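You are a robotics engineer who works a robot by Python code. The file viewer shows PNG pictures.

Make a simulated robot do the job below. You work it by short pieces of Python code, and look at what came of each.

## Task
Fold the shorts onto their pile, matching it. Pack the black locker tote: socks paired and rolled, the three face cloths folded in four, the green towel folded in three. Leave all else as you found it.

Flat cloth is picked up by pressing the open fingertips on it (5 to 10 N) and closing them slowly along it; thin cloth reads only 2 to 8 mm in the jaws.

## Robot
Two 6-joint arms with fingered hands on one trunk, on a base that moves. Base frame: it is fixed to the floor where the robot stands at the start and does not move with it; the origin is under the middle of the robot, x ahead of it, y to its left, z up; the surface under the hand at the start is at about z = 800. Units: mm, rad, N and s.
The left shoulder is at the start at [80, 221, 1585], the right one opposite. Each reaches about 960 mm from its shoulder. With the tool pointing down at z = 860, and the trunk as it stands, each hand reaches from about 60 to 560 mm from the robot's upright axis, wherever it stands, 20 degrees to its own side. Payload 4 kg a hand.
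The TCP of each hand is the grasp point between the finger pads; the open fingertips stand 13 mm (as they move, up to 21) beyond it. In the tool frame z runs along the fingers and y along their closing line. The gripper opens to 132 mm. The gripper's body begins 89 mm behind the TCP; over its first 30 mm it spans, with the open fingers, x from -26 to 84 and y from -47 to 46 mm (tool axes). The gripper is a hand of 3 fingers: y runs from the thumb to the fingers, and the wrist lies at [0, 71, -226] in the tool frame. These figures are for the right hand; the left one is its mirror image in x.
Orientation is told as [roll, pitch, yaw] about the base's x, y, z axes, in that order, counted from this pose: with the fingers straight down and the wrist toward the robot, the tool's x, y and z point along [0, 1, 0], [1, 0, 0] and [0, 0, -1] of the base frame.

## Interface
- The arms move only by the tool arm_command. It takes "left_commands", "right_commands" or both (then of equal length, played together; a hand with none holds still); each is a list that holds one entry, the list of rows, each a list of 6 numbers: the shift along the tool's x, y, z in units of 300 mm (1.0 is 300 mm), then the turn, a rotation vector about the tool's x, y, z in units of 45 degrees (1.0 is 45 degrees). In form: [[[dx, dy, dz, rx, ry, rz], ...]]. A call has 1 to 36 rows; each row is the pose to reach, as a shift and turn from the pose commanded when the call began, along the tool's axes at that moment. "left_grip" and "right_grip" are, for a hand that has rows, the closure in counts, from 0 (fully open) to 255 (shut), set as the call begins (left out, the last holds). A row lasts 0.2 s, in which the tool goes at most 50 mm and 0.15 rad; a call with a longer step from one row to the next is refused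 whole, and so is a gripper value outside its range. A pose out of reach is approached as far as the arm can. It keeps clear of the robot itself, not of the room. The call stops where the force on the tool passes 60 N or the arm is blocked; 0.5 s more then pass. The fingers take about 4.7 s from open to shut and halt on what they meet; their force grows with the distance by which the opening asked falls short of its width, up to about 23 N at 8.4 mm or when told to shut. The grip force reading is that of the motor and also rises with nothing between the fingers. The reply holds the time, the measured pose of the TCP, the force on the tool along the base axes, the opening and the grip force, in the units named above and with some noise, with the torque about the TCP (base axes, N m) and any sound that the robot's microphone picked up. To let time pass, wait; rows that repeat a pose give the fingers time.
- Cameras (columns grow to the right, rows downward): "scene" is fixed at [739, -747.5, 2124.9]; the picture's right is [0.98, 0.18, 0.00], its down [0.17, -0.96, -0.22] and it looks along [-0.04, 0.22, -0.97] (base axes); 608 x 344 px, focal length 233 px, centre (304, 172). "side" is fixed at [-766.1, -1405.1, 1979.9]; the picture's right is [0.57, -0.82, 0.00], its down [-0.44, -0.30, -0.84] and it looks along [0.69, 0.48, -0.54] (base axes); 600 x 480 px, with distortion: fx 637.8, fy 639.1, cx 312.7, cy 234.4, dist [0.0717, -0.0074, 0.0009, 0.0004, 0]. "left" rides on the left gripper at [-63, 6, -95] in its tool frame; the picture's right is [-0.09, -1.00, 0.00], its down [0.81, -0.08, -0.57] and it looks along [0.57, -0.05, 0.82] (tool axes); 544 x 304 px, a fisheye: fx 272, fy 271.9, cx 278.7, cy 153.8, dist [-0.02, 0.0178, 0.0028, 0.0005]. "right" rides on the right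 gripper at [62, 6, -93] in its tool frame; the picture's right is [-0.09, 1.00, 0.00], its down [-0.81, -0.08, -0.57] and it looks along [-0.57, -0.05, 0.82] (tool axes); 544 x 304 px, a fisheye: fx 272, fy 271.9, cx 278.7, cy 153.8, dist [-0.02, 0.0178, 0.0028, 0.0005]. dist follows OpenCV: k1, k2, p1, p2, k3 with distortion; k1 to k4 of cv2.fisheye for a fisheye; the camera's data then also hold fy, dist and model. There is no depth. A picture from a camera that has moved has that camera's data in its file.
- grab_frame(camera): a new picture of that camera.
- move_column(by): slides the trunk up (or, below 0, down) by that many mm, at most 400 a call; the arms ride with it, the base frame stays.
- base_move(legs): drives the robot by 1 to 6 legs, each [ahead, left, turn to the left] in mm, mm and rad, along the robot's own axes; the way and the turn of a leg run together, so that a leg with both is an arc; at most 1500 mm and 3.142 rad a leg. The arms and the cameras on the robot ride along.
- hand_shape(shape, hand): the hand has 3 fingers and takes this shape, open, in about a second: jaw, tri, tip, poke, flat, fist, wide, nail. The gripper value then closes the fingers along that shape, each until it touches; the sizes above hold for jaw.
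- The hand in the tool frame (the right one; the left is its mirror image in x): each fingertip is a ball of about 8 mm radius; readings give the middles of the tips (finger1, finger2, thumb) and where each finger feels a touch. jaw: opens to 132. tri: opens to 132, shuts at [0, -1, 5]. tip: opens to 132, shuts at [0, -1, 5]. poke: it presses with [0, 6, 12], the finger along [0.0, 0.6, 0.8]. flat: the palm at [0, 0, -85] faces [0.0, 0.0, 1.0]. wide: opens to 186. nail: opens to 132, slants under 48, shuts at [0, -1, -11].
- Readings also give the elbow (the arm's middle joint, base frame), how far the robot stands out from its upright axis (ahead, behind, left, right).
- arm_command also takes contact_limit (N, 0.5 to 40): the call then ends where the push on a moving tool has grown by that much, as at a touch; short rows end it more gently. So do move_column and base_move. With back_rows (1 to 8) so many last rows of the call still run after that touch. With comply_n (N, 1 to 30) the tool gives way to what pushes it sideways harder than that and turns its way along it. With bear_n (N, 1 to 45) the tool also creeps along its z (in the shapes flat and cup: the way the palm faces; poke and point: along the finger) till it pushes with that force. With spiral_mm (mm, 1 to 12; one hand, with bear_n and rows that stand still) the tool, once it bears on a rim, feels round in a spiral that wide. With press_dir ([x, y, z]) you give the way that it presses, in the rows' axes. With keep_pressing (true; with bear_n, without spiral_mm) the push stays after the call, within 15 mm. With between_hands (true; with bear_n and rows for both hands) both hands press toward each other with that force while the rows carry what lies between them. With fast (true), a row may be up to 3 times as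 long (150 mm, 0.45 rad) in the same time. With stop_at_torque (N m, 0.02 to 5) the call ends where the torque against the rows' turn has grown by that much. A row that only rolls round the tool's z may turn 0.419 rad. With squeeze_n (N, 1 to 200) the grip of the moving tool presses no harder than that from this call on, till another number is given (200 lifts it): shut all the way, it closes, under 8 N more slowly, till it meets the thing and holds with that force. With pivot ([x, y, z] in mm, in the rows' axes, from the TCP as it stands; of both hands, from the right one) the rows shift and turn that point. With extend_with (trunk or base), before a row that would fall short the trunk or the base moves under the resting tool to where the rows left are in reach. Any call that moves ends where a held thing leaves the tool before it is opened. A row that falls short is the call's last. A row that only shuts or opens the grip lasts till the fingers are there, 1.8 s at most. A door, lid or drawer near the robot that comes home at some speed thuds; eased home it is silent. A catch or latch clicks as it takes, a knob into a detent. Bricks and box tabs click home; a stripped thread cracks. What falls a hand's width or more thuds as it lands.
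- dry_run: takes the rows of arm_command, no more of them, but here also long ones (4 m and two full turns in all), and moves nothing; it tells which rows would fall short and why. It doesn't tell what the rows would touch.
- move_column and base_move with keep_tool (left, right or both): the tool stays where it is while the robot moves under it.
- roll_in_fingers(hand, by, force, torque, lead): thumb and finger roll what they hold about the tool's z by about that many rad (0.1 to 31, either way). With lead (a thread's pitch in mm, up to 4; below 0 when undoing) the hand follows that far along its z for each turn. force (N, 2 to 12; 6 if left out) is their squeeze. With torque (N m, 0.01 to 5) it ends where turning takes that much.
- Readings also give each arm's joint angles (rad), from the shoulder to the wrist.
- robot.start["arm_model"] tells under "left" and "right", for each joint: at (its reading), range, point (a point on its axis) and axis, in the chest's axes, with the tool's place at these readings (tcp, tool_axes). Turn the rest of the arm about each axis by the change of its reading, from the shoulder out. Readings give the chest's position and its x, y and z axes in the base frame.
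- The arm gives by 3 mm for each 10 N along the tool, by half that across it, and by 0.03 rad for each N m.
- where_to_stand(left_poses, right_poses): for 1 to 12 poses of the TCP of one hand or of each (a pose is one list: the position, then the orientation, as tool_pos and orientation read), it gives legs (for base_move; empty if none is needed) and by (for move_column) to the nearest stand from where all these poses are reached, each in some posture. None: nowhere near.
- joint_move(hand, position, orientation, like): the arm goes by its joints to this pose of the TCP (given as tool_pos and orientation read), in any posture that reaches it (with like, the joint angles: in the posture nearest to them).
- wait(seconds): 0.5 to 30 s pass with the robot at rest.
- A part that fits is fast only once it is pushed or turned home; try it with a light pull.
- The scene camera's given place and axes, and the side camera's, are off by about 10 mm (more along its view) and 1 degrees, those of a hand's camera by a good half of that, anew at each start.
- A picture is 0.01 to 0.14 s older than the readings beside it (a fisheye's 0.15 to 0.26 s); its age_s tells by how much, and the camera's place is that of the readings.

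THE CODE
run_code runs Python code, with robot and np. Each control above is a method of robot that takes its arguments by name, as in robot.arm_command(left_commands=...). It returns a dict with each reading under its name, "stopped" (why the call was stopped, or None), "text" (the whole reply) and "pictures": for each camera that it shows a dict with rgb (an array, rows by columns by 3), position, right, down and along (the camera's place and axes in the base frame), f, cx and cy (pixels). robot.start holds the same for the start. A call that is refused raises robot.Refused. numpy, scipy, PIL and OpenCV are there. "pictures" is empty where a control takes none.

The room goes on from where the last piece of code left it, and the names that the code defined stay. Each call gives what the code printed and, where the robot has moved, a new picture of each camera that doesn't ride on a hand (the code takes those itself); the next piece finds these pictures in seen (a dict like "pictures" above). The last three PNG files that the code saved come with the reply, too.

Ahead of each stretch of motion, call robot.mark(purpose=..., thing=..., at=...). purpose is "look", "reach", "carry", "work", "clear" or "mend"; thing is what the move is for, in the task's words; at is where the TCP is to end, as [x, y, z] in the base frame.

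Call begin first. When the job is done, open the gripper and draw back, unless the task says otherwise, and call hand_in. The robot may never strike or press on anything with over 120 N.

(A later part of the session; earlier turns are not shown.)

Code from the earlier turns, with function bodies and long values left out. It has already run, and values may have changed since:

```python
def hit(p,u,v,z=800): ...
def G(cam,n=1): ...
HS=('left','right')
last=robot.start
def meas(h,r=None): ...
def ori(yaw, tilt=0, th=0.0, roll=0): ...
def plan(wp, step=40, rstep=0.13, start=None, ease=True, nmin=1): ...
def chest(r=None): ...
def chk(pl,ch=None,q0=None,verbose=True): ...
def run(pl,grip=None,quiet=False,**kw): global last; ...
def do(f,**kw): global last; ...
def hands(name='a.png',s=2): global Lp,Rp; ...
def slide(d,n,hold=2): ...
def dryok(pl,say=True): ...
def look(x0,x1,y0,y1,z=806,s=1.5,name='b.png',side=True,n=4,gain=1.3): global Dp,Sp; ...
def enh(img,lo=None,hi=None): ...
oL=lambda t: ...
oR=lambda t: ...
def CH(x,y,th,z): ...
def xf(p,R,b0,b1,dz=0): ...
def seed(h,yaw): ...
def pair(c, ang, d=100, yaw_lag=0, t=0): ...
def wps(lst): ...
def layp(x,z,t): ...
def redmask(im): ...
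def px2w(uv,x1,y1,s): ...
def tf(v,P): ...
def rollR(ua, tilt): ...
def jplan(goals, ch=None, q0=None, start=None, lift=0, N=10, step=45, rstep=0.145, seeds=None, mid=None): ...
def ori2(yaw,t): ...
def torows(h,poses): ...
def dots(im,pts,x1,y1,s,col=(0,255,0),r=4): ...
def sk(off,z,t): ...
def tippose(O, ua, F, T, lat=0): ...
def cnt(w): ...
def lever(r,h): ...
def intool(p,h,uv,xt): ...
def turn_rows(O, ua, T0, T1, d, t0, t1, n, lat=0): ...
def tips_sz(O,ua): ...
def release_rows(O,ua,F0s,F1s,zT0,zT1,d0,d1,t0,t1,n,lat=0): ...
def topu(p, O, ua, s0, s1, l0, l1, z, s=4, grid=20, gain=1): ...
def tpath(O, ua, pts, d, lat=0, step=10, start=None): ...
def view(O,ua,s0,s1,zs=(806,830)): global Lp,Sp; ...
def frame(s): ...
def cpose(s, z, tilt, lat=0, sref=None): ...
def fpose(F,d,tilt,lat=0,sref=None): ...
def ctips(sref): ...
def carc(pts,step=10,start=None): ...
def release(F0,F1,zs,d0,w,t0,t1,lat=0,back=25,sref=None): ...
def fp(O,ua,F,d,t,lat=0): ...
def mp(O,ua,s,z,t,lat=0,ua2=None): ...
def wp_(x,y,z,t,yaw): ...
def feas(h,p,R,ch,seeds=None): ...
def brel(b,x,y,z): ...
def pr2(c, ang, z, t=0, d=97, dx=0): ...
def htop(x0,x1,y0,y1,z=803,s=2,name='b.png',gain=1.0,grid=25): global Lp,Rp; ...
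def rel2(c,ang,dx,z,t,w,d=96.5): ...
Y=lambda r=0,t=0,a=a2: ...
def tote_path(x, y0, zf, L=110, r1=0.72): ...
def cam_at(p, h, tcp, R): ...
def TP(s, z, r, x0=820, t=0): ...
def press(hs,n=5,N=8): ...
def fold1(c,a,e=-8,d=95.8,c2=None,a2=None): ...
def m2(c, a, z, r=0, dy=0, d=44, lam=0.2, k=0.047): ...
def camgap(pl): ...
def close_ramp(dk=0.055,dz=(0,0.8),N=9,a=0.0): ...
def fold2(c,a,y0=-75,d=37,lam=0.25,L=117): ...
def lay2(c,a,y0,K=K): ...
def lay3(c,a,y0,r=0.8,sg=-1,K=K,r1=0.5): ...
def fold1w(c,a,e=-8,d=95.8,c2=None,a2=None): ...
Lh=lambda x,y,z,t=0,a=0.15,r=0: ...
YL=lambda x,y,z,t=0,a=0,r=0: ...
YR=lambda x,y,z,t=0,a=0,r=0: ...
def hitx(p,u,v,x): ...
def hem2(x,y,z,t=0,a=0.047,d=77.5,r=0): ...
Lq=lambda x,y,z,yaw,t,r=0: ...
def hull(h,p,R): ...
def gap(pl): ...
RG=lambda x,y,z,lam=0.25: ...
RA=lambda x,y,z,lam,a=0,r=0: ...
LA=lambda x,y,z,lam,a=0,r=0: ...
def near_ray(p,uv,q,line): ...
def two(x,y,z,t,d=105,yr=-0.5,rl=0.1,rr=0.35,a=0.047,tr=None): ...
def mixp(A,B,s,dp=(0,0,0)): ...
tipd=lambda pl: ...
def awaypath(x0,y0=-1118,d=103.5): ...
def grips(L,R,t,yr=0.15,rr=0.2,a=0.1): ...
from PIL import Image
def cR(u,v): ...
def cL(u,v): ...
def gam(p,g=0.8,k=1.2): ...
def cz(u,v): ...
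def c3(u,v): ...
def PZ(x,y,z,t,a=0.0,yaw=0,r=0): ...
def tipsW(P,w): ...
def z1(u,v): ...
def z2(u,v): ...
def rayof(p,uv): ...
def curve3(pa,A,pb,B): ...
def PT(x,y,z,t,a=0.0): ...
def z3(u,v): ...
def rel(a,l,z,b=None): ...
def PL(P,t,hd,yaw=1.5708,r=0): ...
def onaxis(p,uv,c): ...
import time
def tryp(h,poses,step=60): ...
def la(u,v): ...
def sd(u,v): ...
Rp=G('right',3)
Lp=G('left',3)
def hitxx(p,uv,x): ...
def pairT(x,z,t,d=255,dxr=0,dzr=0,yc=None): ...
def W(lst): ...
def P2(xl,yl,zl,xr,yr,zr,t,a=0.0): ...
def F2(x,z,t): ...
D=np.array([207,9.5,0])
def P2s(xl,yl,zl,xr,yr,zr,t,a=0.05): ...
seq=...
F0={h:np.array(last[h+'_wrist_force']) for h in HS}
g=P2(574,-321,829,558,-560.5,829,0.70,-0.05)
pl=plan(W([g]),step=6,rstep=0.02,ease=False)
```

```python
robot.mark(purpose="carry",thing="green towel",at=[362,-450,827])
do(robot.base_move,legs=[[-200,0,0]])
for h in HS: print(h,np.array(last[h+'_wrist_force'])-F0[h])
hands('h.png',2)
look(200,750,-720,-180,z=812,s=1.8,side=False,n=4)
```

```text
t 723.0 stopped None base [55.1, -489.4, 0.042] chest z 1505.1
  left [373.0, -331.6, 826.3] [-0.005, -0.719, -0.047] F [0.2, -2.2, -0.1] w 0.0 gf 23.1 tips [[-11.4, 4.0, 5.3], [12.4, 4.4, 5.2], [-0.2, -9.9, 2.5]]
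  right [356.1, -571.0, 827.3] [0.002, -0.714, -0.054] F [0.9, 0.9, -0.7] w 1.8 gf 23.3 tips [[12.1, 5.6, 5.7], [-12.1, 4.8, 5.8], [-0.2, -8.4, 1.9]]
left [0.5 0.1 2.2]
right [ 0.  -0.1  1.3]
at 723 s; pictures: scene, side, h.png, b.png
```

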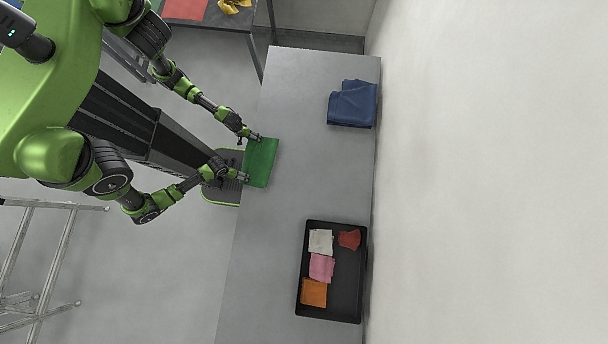

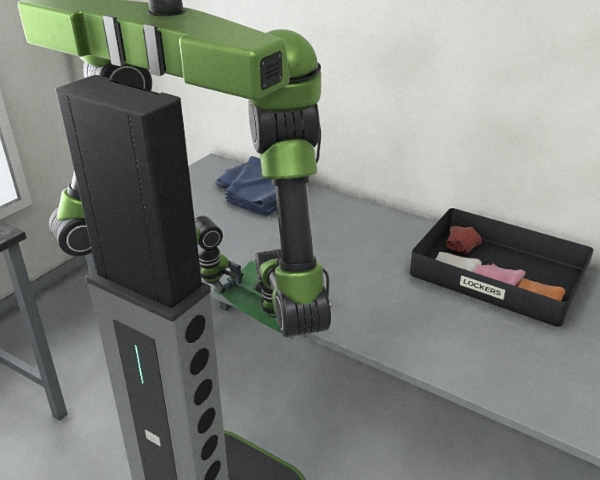

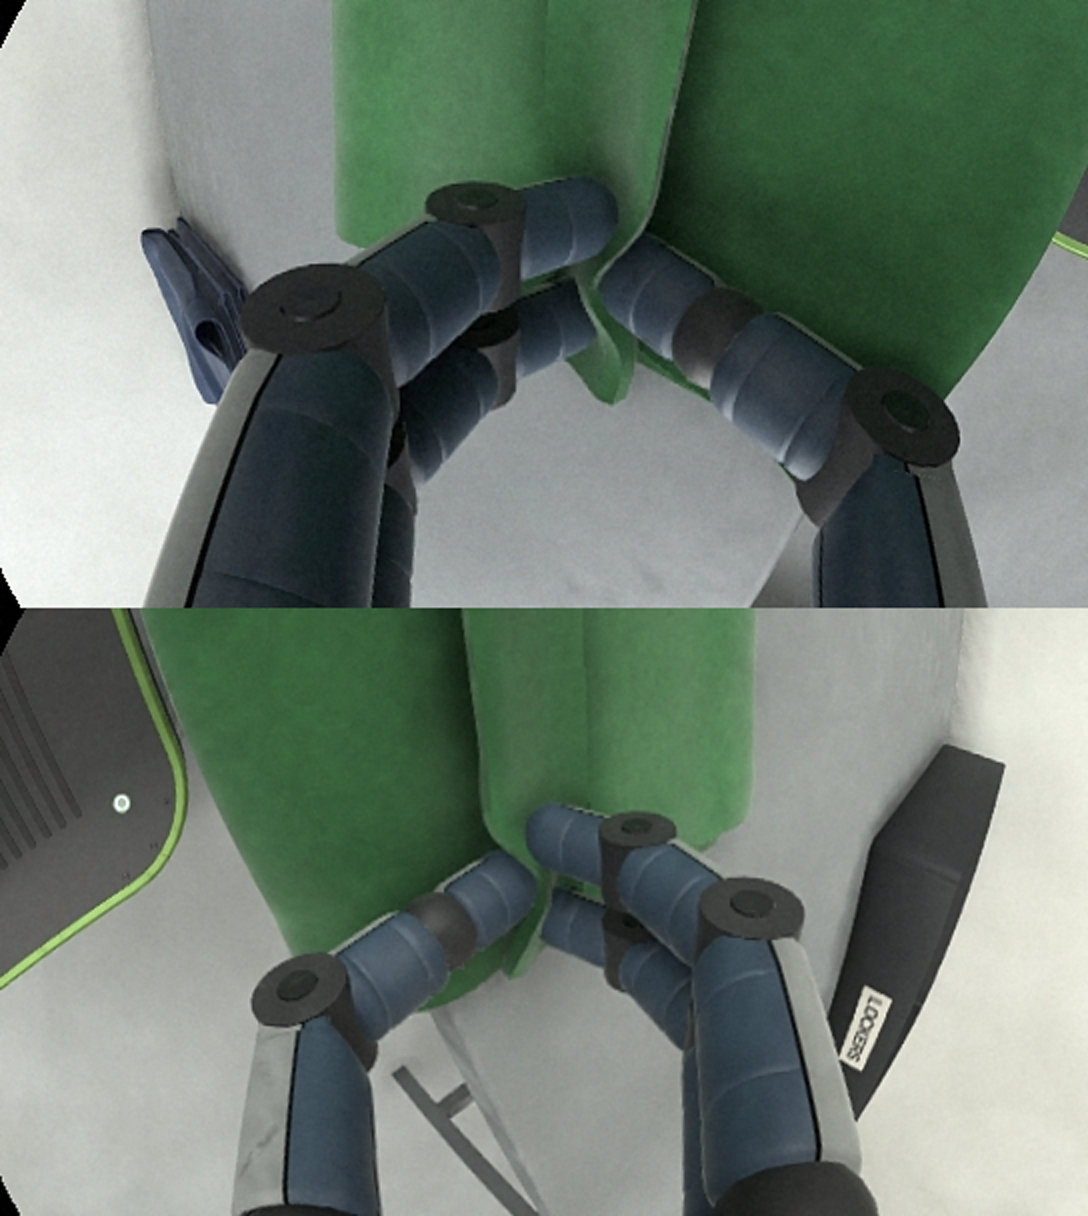

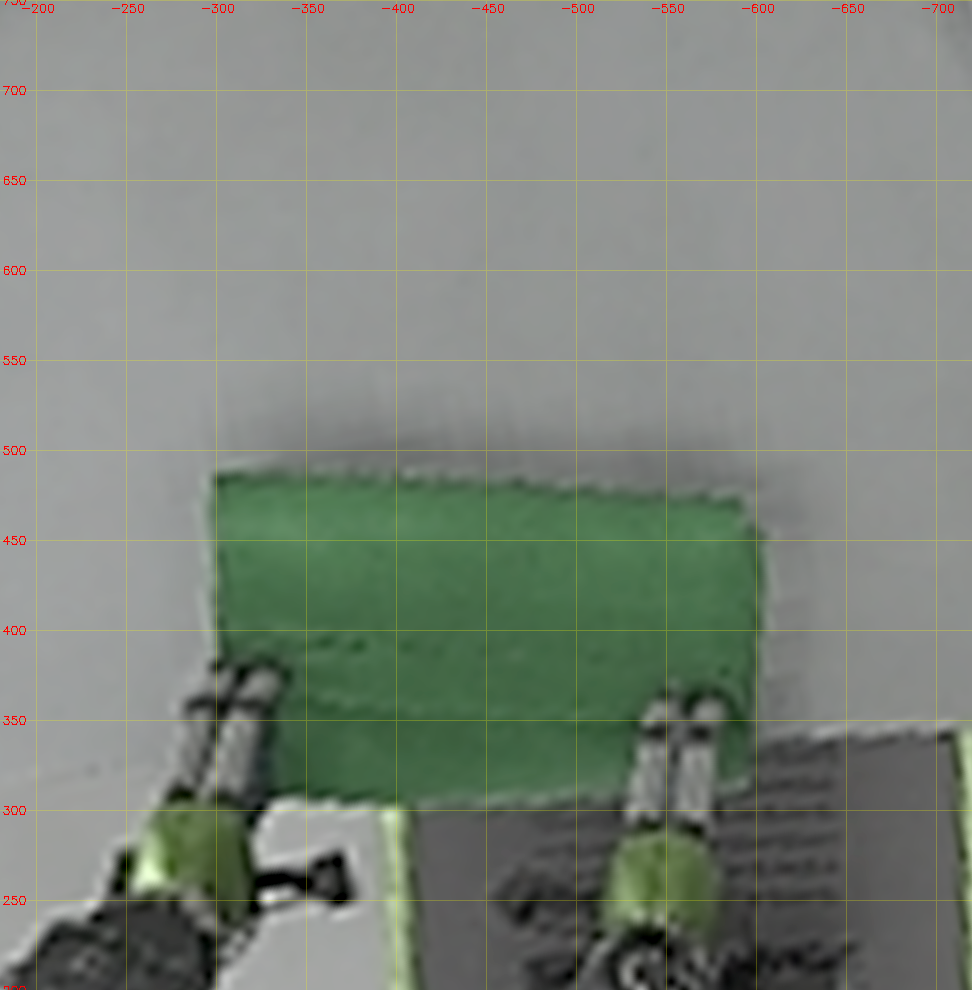

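```python
print('edge L',[hit(Lp,u/2,v/2,z=801).round() for u,v in ((803,515),(752,603))])
print('edge R',[hit(Rp,u/2,(v-608)/2,z=801).round() for u,v in ((442,1012),(545,1208))])
for z in (800,812): print(z,'fold1 L',[hit(Lp,u/2,v/2,z=z).round() for u,v in ((950,395),(1020,300),(1086,190))])
for z in (775,790,805): print(z,'fold1 R',[hit(Rp,u/2,(v-608)/2,z=z).round() for u,v in ((293,950),(220,810),(147,612))])
Dp=G('side',6)
gam(Dp,0.7,1.2).crop((190,240,330,350)).resize((1120,880),Image.LANCZOS).save('a.png')
```

```text
edge L [array([ 317., -277.,  801.]), array([ 315., -230.,  801.])]
edge R [array([ 333., -613.,  801.]), array([ 342., -782.,  801.])]
800 fold1 L [array([ 302., -326.,  800.]), array([ 298., -350.,  800.]), array([ 295., -372.,  800.])]
812 fold1 L [array([ 304., -333.,  812.]), array([ 301., -354.,  812.]), array([ 298., -374.,  812.])]
775 fold1 R [array([ 303., -585.,  775.]), array([ 301., -537.,  775.]), array([ 300., -484.,  775.])]
790 fold1 R [array([ 303., -576.,  790.]), array([ 301., -533.,  790.]), array([ 300., -486.,  790.])]
805 fold1 R [array([ 302., -567.,  805.]), array([ 300., -529.,  805.]), array([ 300., -487.,  805.])]
at 723 s; pictures: a.png
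```

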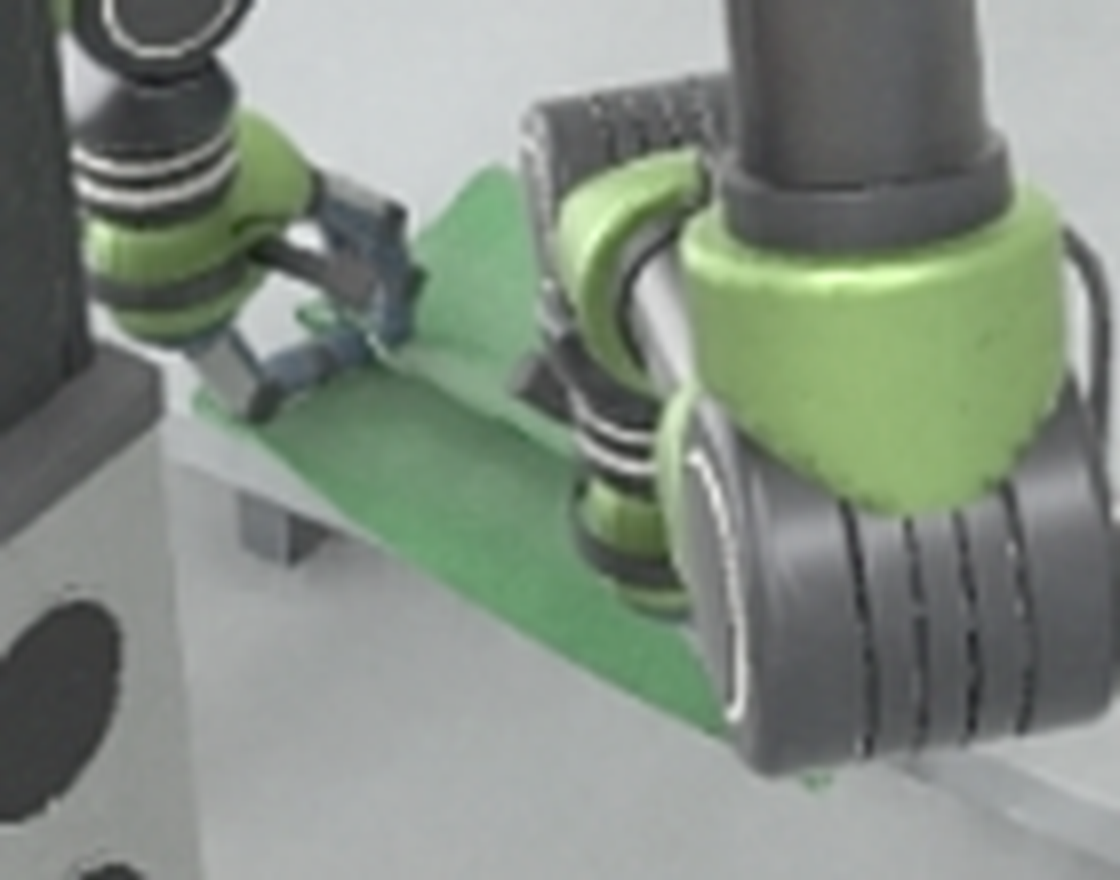

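```python
robot.mark(purpose="carry",thing="green towel",at=[355,-452,827])
pl=slide({'left':[-21,-1.5,-0.5],'right':[3,0,-0.8]},3,hold=0)
r=run(pl,quiet=True)
robot.mark(purpose="clear",thing="green towel",at=[350,-452,860])
g=P2(349,-333,858,356,-571,858,0.78,0.03)
pl=plan(W([g]),step=11,rstep=0.05,ease=False)
for h in HS: pl[h]+= [pl[h][-1]]*6
r=run(pl,grip={h:cnt(56) for h in HS})
hands('h.png',2)
```

```text
t 727.5 stopped None base [55.1, -489.4, 0.042] chest z 1505.1
  left [350.1, -333.8, 856.7] [0.0, -0.777, 0.028] F [-0.5, -0.8, -3.2] w 55.9 gf 0.1 tips [[-11.8, 35.8, 4.8], [11.5, 35.9, 4.9], [0.3, -37.1, 3.1]]
  right [357.1, -570.9, 857.3] [0.003, -0.775, 0.028] F [-0.7, -1.1, -2.3] w 56.0 gf 0.0 tips [[11.6, 36.0, 5.2], [-11.7, 36.3, 5.4], [0.8, -36.7, 4.0]]
   left_mean force [-0.49, -0.79, -3.09]
   right_mean force [-0.61, -0.98, -2.31]
   left joints allow a turn about the tool's z of [3.84, -1.92]
   right joints allow a turn about the tool's z of [1.571, -4.363]
at 727 s; pictures: scene, side, h.png
```

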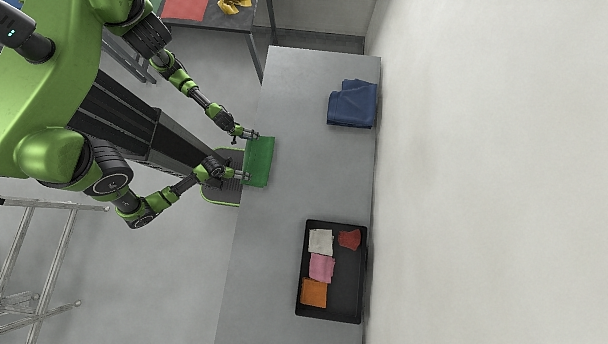

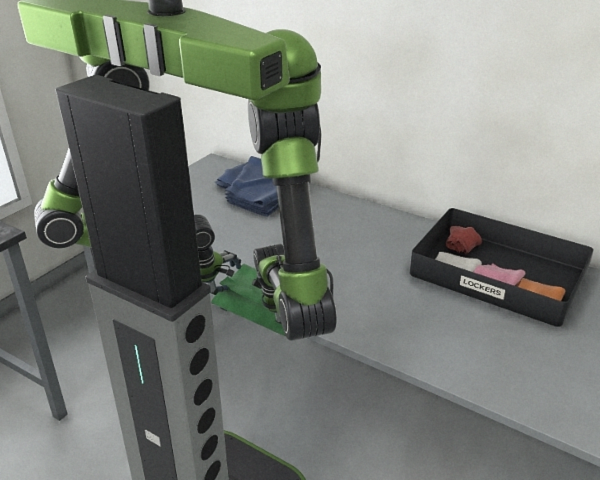

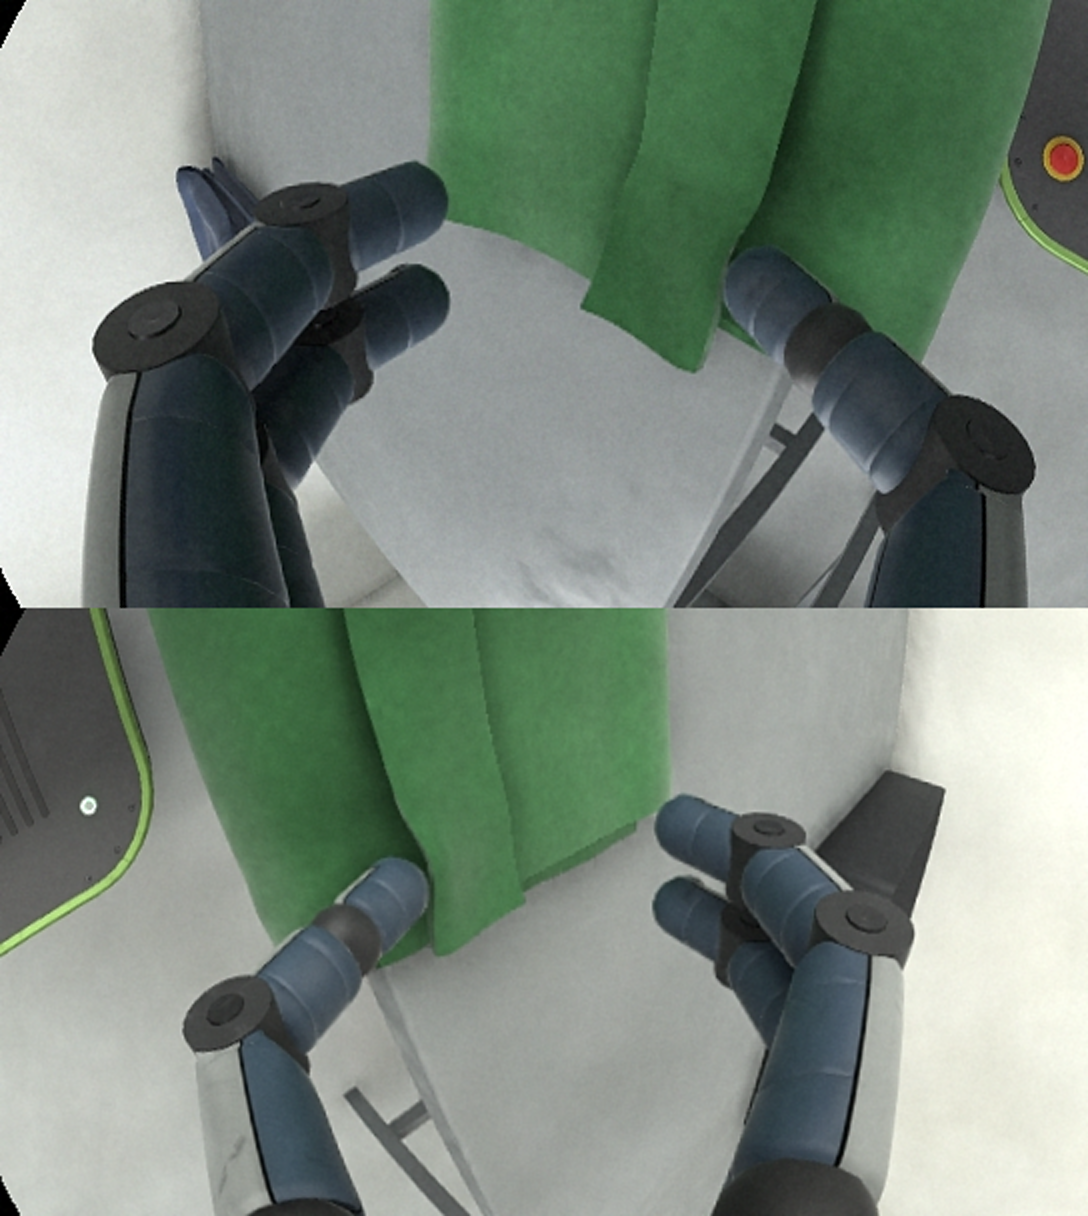

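```python
Lp=G('left',6); Rp=G('right',6); Dp=G('side',8)
def hity(p,uv,y):
    o,d=rayof(p,uv); return o+d*(y-o[1])/d[1]
for nm,uv in [('hem corner',(582,306)),('crease end',(696,372)),('B flap hem at',(590,280)),('B flap far',(450,222)),('A hem',(722,328)),('A hem2',(760,352))]:
    print('L',nm,[hity(Lp,(uv[0]/2,uv[1]/2),y).round() for y in (-301,-306)])
for nm,uv in [('hem corner',(526,902)),('crease end',(437,955)),('B flap hem at',(524,885)),('B flap far',(660,812)),('A hem',(380,967)),('A hem2',(428,945))]:
    print('R',nm,[hity(Rp,(uv[0]/2,(uv[1]-608)/2),y).round() for y in (-597,-603)])
gam(Dp,0.7,1.2).crop((195,245,305,345)).resize((1100,1000),Image.LANCZOS).save('a.png')
a_=gam(Lp,0.7,1.1).crop((270,80,430,220)).resize((800,700),Image.LANCZOS); b_=gam(Rp,0.7,1.1).crop((140,70,300,210)).resize((800,700),Image.LANCZOS)
im=Image.new('RGB',(1600,700)); im.paste(a_,(0,0)); im.paste(b_,(800,0)); im.save('b.png')
```

```text
L hem corner [array([ 372., -301.,  829.]), array([ 368., -306.,  834.])]
L crease end [array([ 335., -301.,  826.]), array([ 333., -306.,  832.])]
L B flap hem at [array([ 380., -301.,  817.]), array([ 375., -306.,  823.])]
L B flap far [array([ 433., -301.,  830.]), array([ 425., -306.,  835.])]
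L A hem [array([ 340., -301.,  804.]), array([ 338., -306.,  811.])]
L A hem2 [array([ 327., -301.,  804.]), array([ 325., -306.,  811.])]
R hem corner [array([ 379., -597.,  826.]), array([ 385., -603.,  818.])]
R crease end [array([ 343., -597.,  827.]), array([ 347., -603.,  820.])]
R B flap hem at [array([ 385., -597.,  817.]), array([ 392., -603.,  809.])]
R B flap far [array([ 465., -597.,  816.]), array([ 477., -603.,  807.])]
R A hem [array([ 328., -597.,  819.]), array([ 331., -603.,  811.])]
R A hem2 [array([ 344., -597.,  821.]), array([ 348., -603.,  813.])]
at 727 s; pictures: a.png, b.png
```

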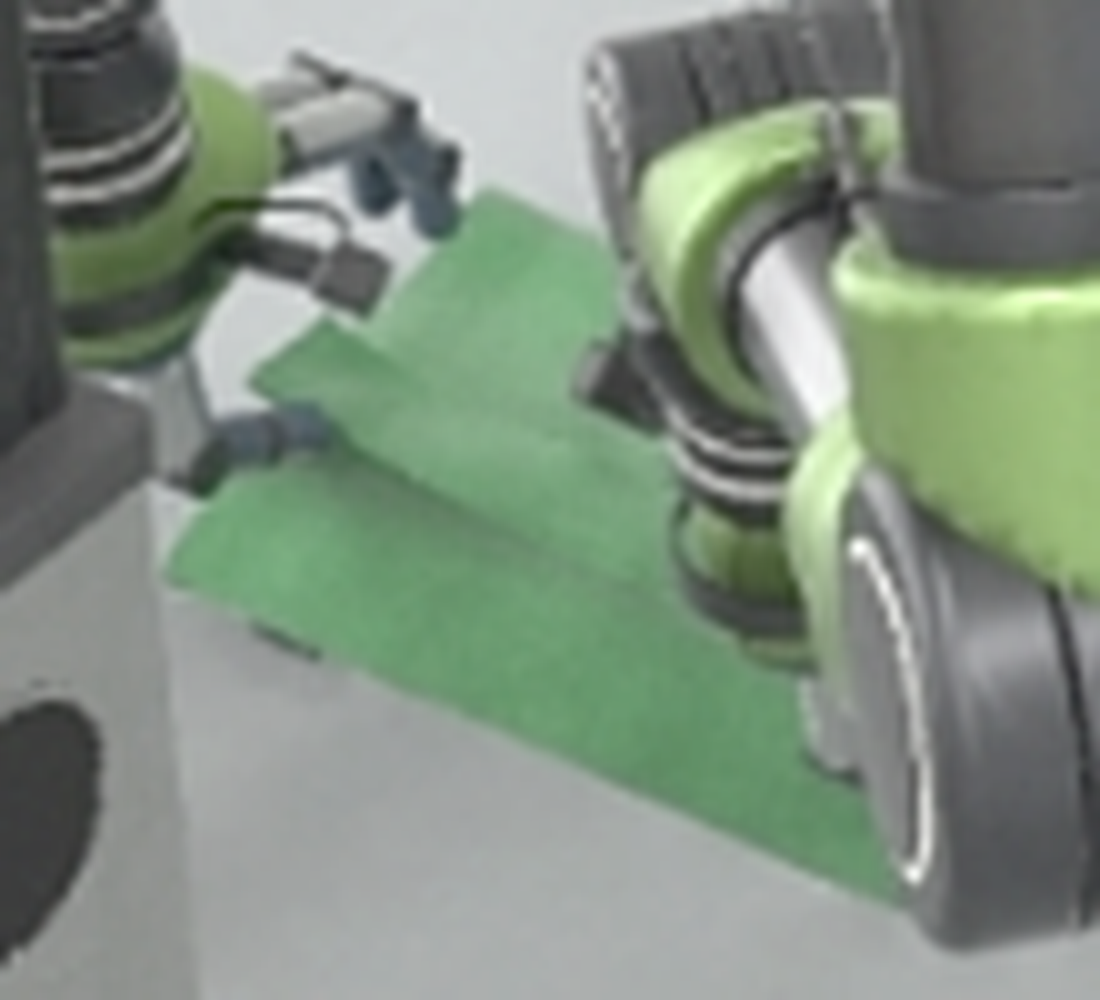

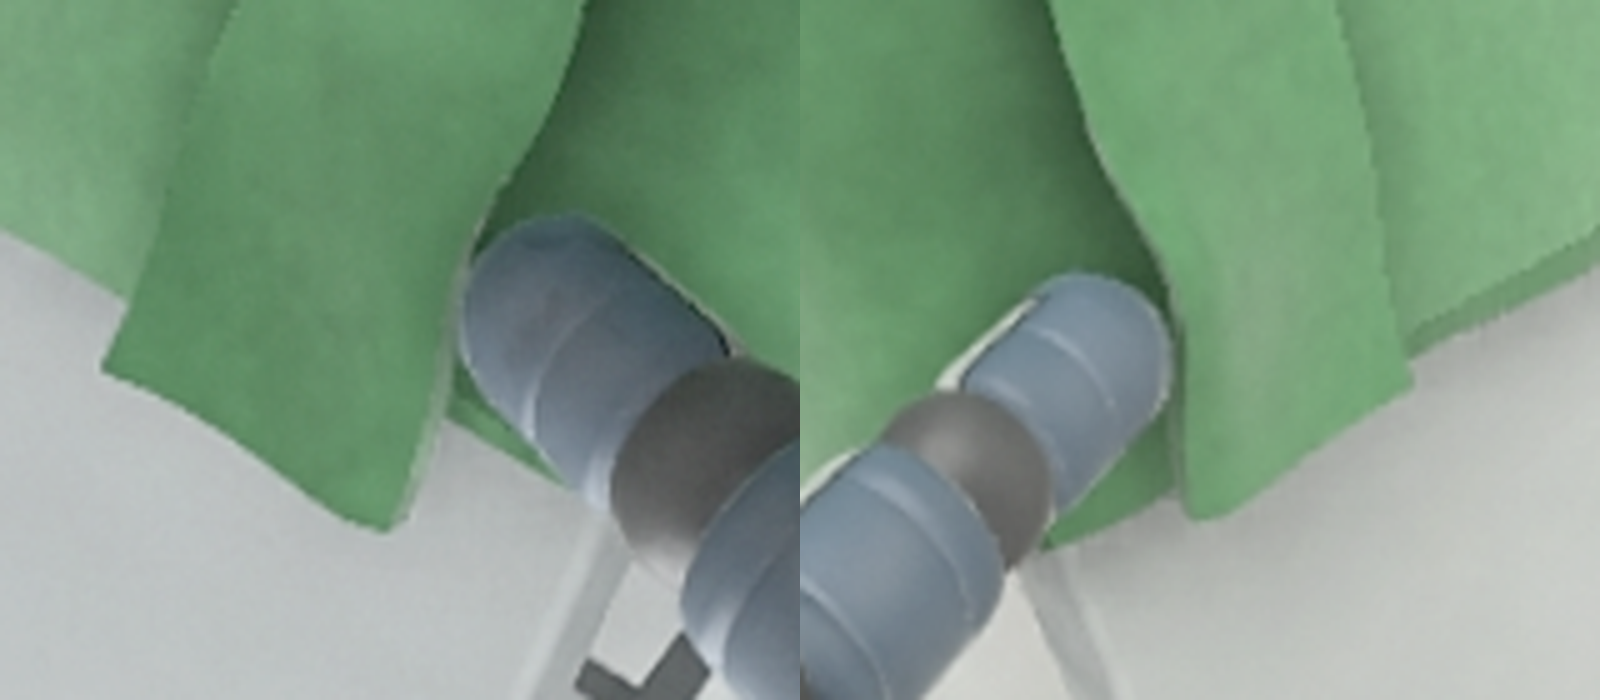

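```python
robot.mark(purpose="clear",thing="green towel",at=[306,-452,855])
g=P2(300,-340,855,311,-564,855,0.82,0.045)
pl=plan(W([g]),step=20,rstep=0.05)
r=run(pl)
time.sleep(0.5)
hands('h.png',2)
```

```text
t 728.8 stopped None base [55.1, -489.4, 0.042] chest z 1505.1
  left [301.8, -340.4, 854.0] [0.002, -0.82, 0.044] F [-0.1, -1.1, -3.1] w 55.9 gf 0.0 tips [[-11.8, 35.8, 4.8], [11.5, 35.9, 4.9], [0.3, -37.1, 3.1]]
  right [312.4, -564.8, 854.1] [0.0, -0.82, 0.042] F [-0.3, -1.4, -1.8] w 56.0 gf 0.0 tips [[11.6, 36.0, 5.2], [-11.7, 36.3, 5.4], [0.8, -36.7, 4.0]]
   left joints allow a turn about the tool's z of [1.745, -1.396]
   right joints allow a turn about the tool's z of [1.047, -1.396]
at 729 s; pictures: scene, side, h.png
```

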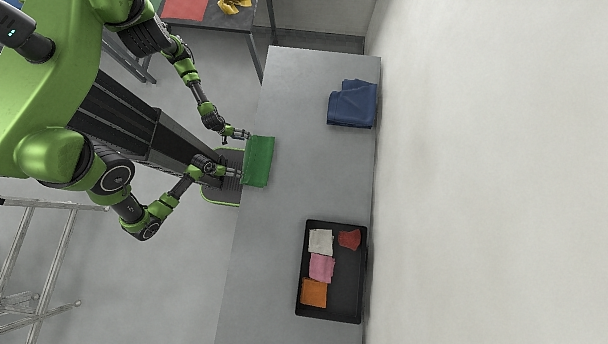

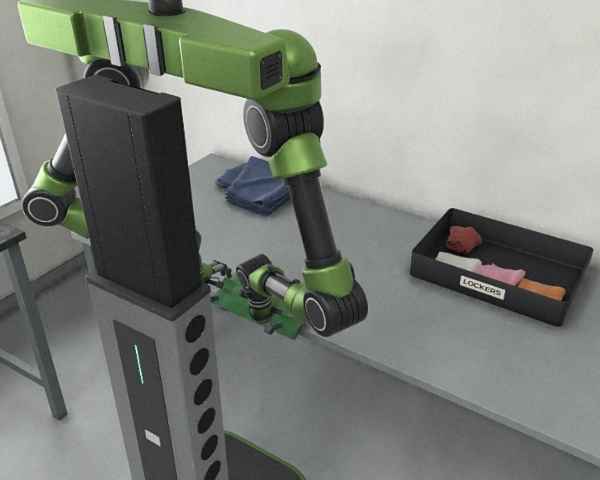

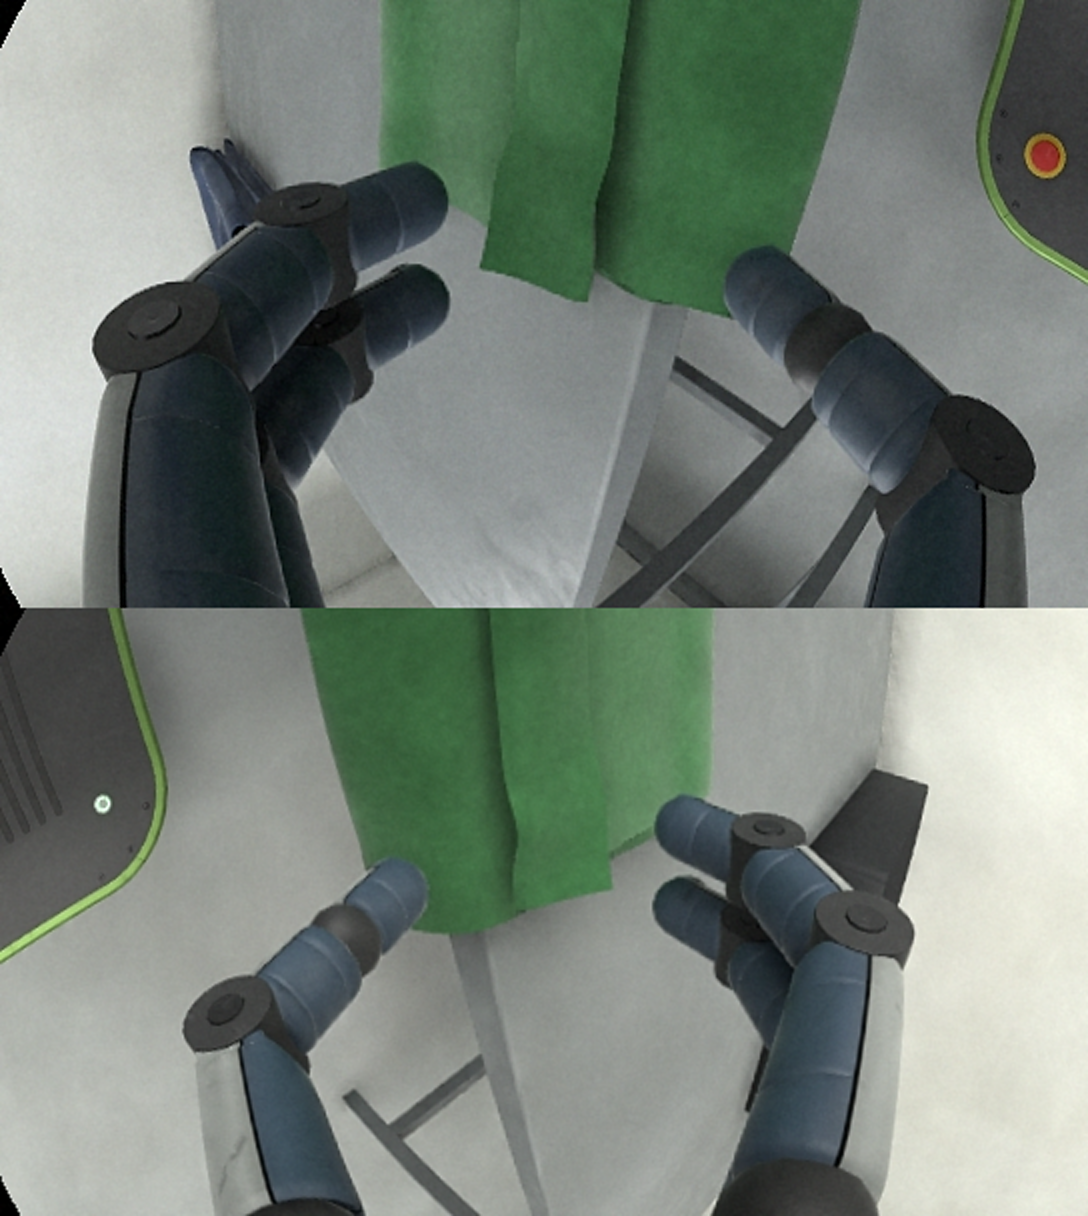

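```python
LpN,RpN=G('left',8),G('right',8)
a_=gam(LpN,0.7,1.1).crop((220,70,380,190)).resize((800,600),Image.LANCZOS); b_=gam(RpN,0.7,1.1).crop((190,75,350,195)).resize((800,600),Image.LANCZOS)
im=Image.new('RGB',(1600,600)); im.paste(a_,(0,0)); im.paste(b_,(800,0)); im.save('b.png')
for nm,uv in [('hem corner',(481,267)),('crease end',(587,301)),('B flap hem at',(485,228)),('A hem',(597,270)),('A hem2',(650,302)),('fold1 end',(730,317))]:
    print('L',nm,[hity(LpN,(uv[0]/2,uv[1]/2),y).round() for y in (-299,-303,-307)])
for nm,uv in [('hem corner',(612,888)),('crease end',(516,911)),('B flap hem at',(611,852)),('A hem',(480,930)),('A hem2',(430,932))]:
    print('R',nm,[hity(RpN,(uv[0]/2,(uv[1]-608)/2),y).round() for y in (-594,-598,-602)])
look(230,520,-650,-250,z=818,s=3,side=False,n=10,name='a.png')
```

```text
L hem corner [array([ 365., -299.,  832.]), array([ 361., -303.,  835.]), array([ 356., -307.,  839.])]
L crease end [array([ 333., -299.,  815.]), array([ 329., -303.,  820.]), array([ 326., -307.,  824.])]
L B flap hem at [array([ 385., -299.,  815.]), array([ 380., -303.,  820.]), array([ 374., -307.,  824.])]
L A hem [array([ 343., -299.,  800.]), array([ 339., -303.,  805.]), array([ 335., -307.,  810.])]
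L A hem2 [array([ 321., -299.,  798.]), array([ 318., -303.,  803.]), array([ 315., -307.,  808.])]
L fold1 end [array([ 300., -299.,  781.]), array([ 298., -303.,  787.]), array([ 296., -307.,  793.])]
R hem corner [array([ 364., -594.,  836.]), array([ 370., -598.,  832.]), array([ 375., -602.,  828.])]
R crease end [array([ 334., -594.,  821.]), array([ 338., -598.,  816.]), array([ 342., -602.,  811.])]
R B flap hem at [array([ 386., -594.,  819.]), array([ 392., -598.,  814.]), array([ 398., -602.,  809.])]
R A hem [array([ 319., -594.,  820.]), array([ 322., -598.,  815.]), array([ 326., -602.,  810.])]
R A hem2 [array([ 308., -594.,  808.]), array([ 311., -598.,  803.]), array([ 314., -602.,  797.])]
at 729 s; pictures: b.png, a.png
```

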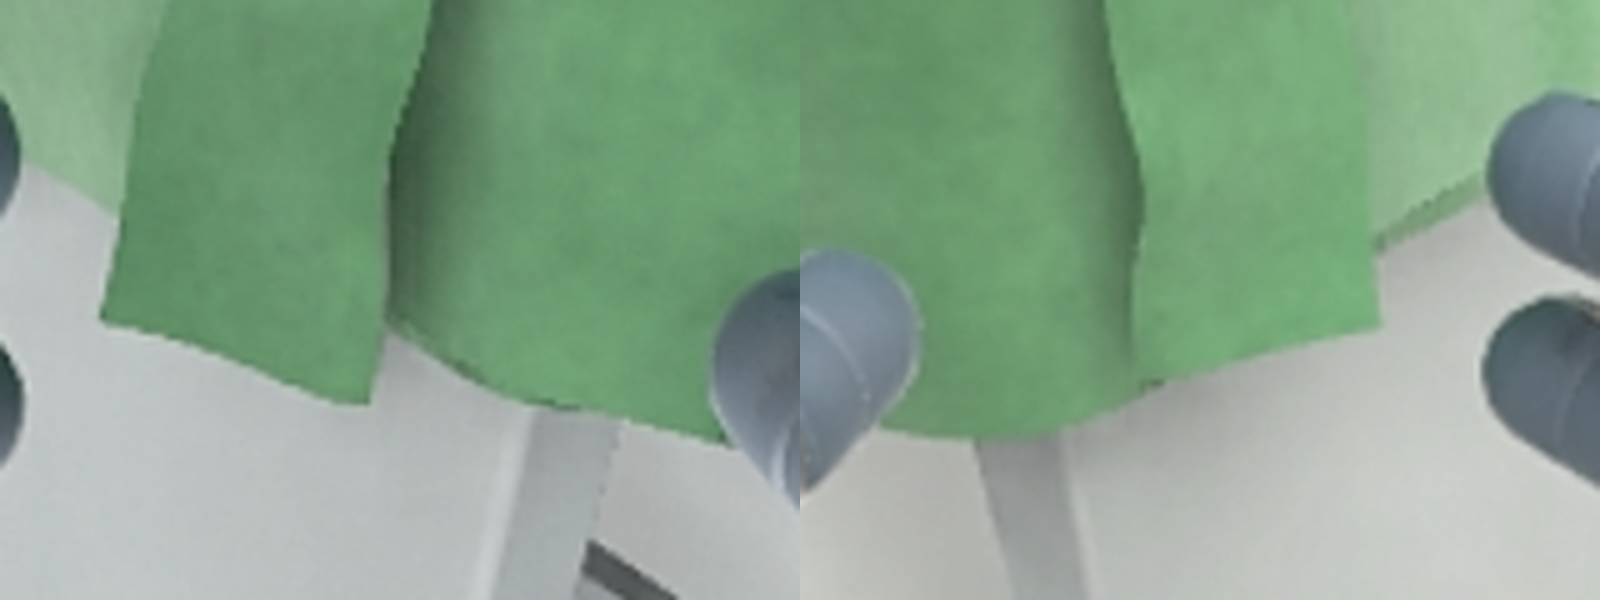

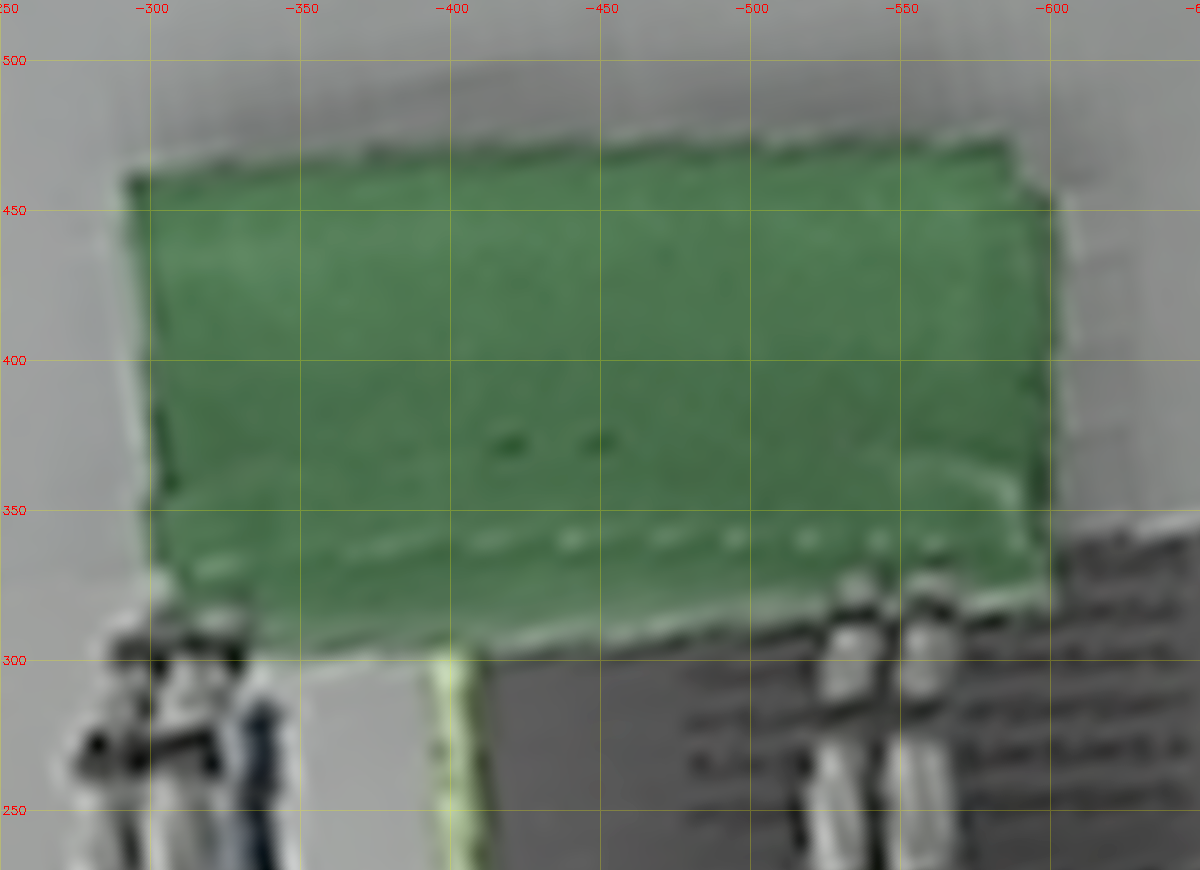

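```python
FG=np.array([0,56.0,5.0])
def PF(x,z,t,yl=-335,yr=-567):
    R=ori(0,t,0.045); return {'left':(np.array([x,yl,z])-R@FG,R),'right':(np.array([x+9,yr,z])-R@FG,R)}
for t in (0.15,0.25,0.35):
    print(t,[feas(h,*PF(x,z,t)[h],chest())[0] for h in HS for x,z in ((390,850),(384,828),(333,849),(295,838))])
seq=[PF(365,885,0.6),PF(388,860,0.36),PF(385,830,0.3)]
pl=plan(W(seq),step=15,rstep=0.075)
chk(pl); ok=dryok(pl); print(ok,gap(pl).min())
for h in HS: print([tipsW(P,96)[2][[0,2]].tolist() for P in pl[h]])
```

```text
0.15 [(8.1, -0.0, 4), (0.0, -0.04, 4), (0.0, -0.04, 4), (0.0, -0.13, 4), (0.0, -0.0, 4), (0.0, -0.07, 4), (0.0, -0.07, 4), (0.0, -0.17, 4)]
0.25 [(0.0, -0.1, 4), (0.0, -0.16, 4), (0.0, -0.17, 4), (0.0, -0.26, 4), (0.0, -0.12, 4), (0.0, -0.18, 4), (0.0, -0.19, 4), (0.0, -0.29, 4)]
0.35 [(0.0, -0.23, 4), (0.0, -0.3, 4), (0.0, -0.31, 4), (0.0, -0.41, 4), (0.0, -0.24, 4), (0.0, -0.31, 4), (0.0, -0.32, 4), (0.0, -0.42, 4)]
left n 9 maxerr [0.01 0.  ] bad [] margins [0.97 0.45 0.54 2.71 0.21 2.08] maxdq 0.16 wrist xmax 331.0 elbow zmin 1145.0 min|q5| 1.25
right n 9 maxerr [0.01 0.  ] bad [] margins [0.77 0.56 0.58 2.65 0.22 1.89] maxdq 0.14 wrist xmax 340.0 elbow zmin 1140.0 min|q5| 1.32
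arms apart min 226 at 0
True 58.0
[[266.0, 814.0], [268.0, 818.0], [271.0, 821.0], [274.0, 824.0], [279.0, 824.0], [283.0, 823.0], [283.0, 817.0], [280.0, 804.0], [278.0, 798.0]]
[[276.0, 814.0], [278.0, 818.0], [280.0, 821.0], [283.0, 824.0], [288.0, 824.0], [292.0, 823.0], [292.0, 817.0], [289.0, 804.0], [287.0, 798.0]]
at 729 s; pictures: scene, side
```

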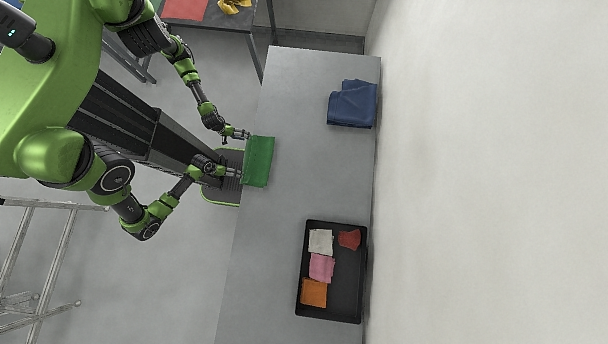

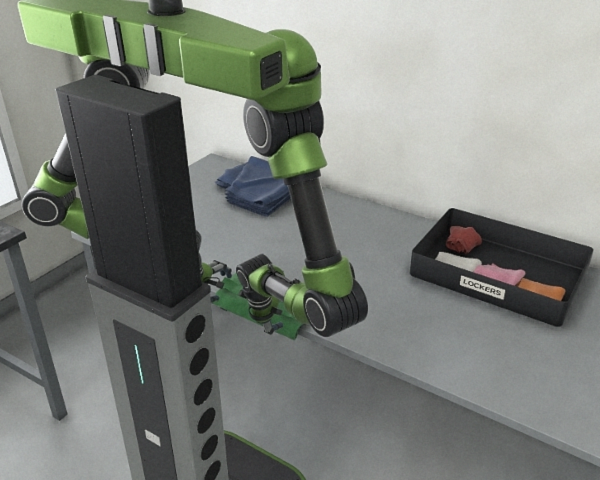

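```python
robot.mark(purpose="mend",thing="green towel",at=[334,-451,823])
seq=[PF(366,885,0.58),PF(390,862,0.3),PF(386,831,0.22)]
pl=plan(W(seq),step=14,rstep=0.075)
r=run(pl,grip={h:cnt(96) for h in HS})
for h in HS:
    p,R=meas(h); print(h,[(p+R@np.array(t)).round() for t in last[h+'_fingertips']])
hands('h.png',2)
```

```text
t 731.3 stopped None base [55.1, -489.4, 0.042] chest z 1505.1
  left [331.7, -337.7, 822.9] [-0.003, -0.218, 0.047] F [-0.2, 0.2, -0.9] w 95.9 gf 0.0 tips [[-11.9, 55.8, 5.4], [11.7, 55.8, 4.8], [0.9, -57.2, 3.6]]
  right [341.0, -570.0, 822.4] [0.0, -0.222, 0.047] F [1.1, -0.3, -0.3] w 97.0 gf 0.0 tips [[12.2, 56.3, 4.5], [-11.7, 55.8, 6.4], [0.3, -56.8, 3.8]]
   left joints allow a turn about the tool's z of [3.316, -2.269]
   right joints allow a turn about the tool's z of [2.094, -3.665]
left [array([ 388., -347.,  830.]), array([ 387., -323.,  830.]), array([ 277., -339.,  807.])]
right [array([ 396., -555.,  830.]), array([ 397., -579.,  828.]), array([ 286., -572.,  806.])]
at 731 s; pictures: scene, side, h.png
```

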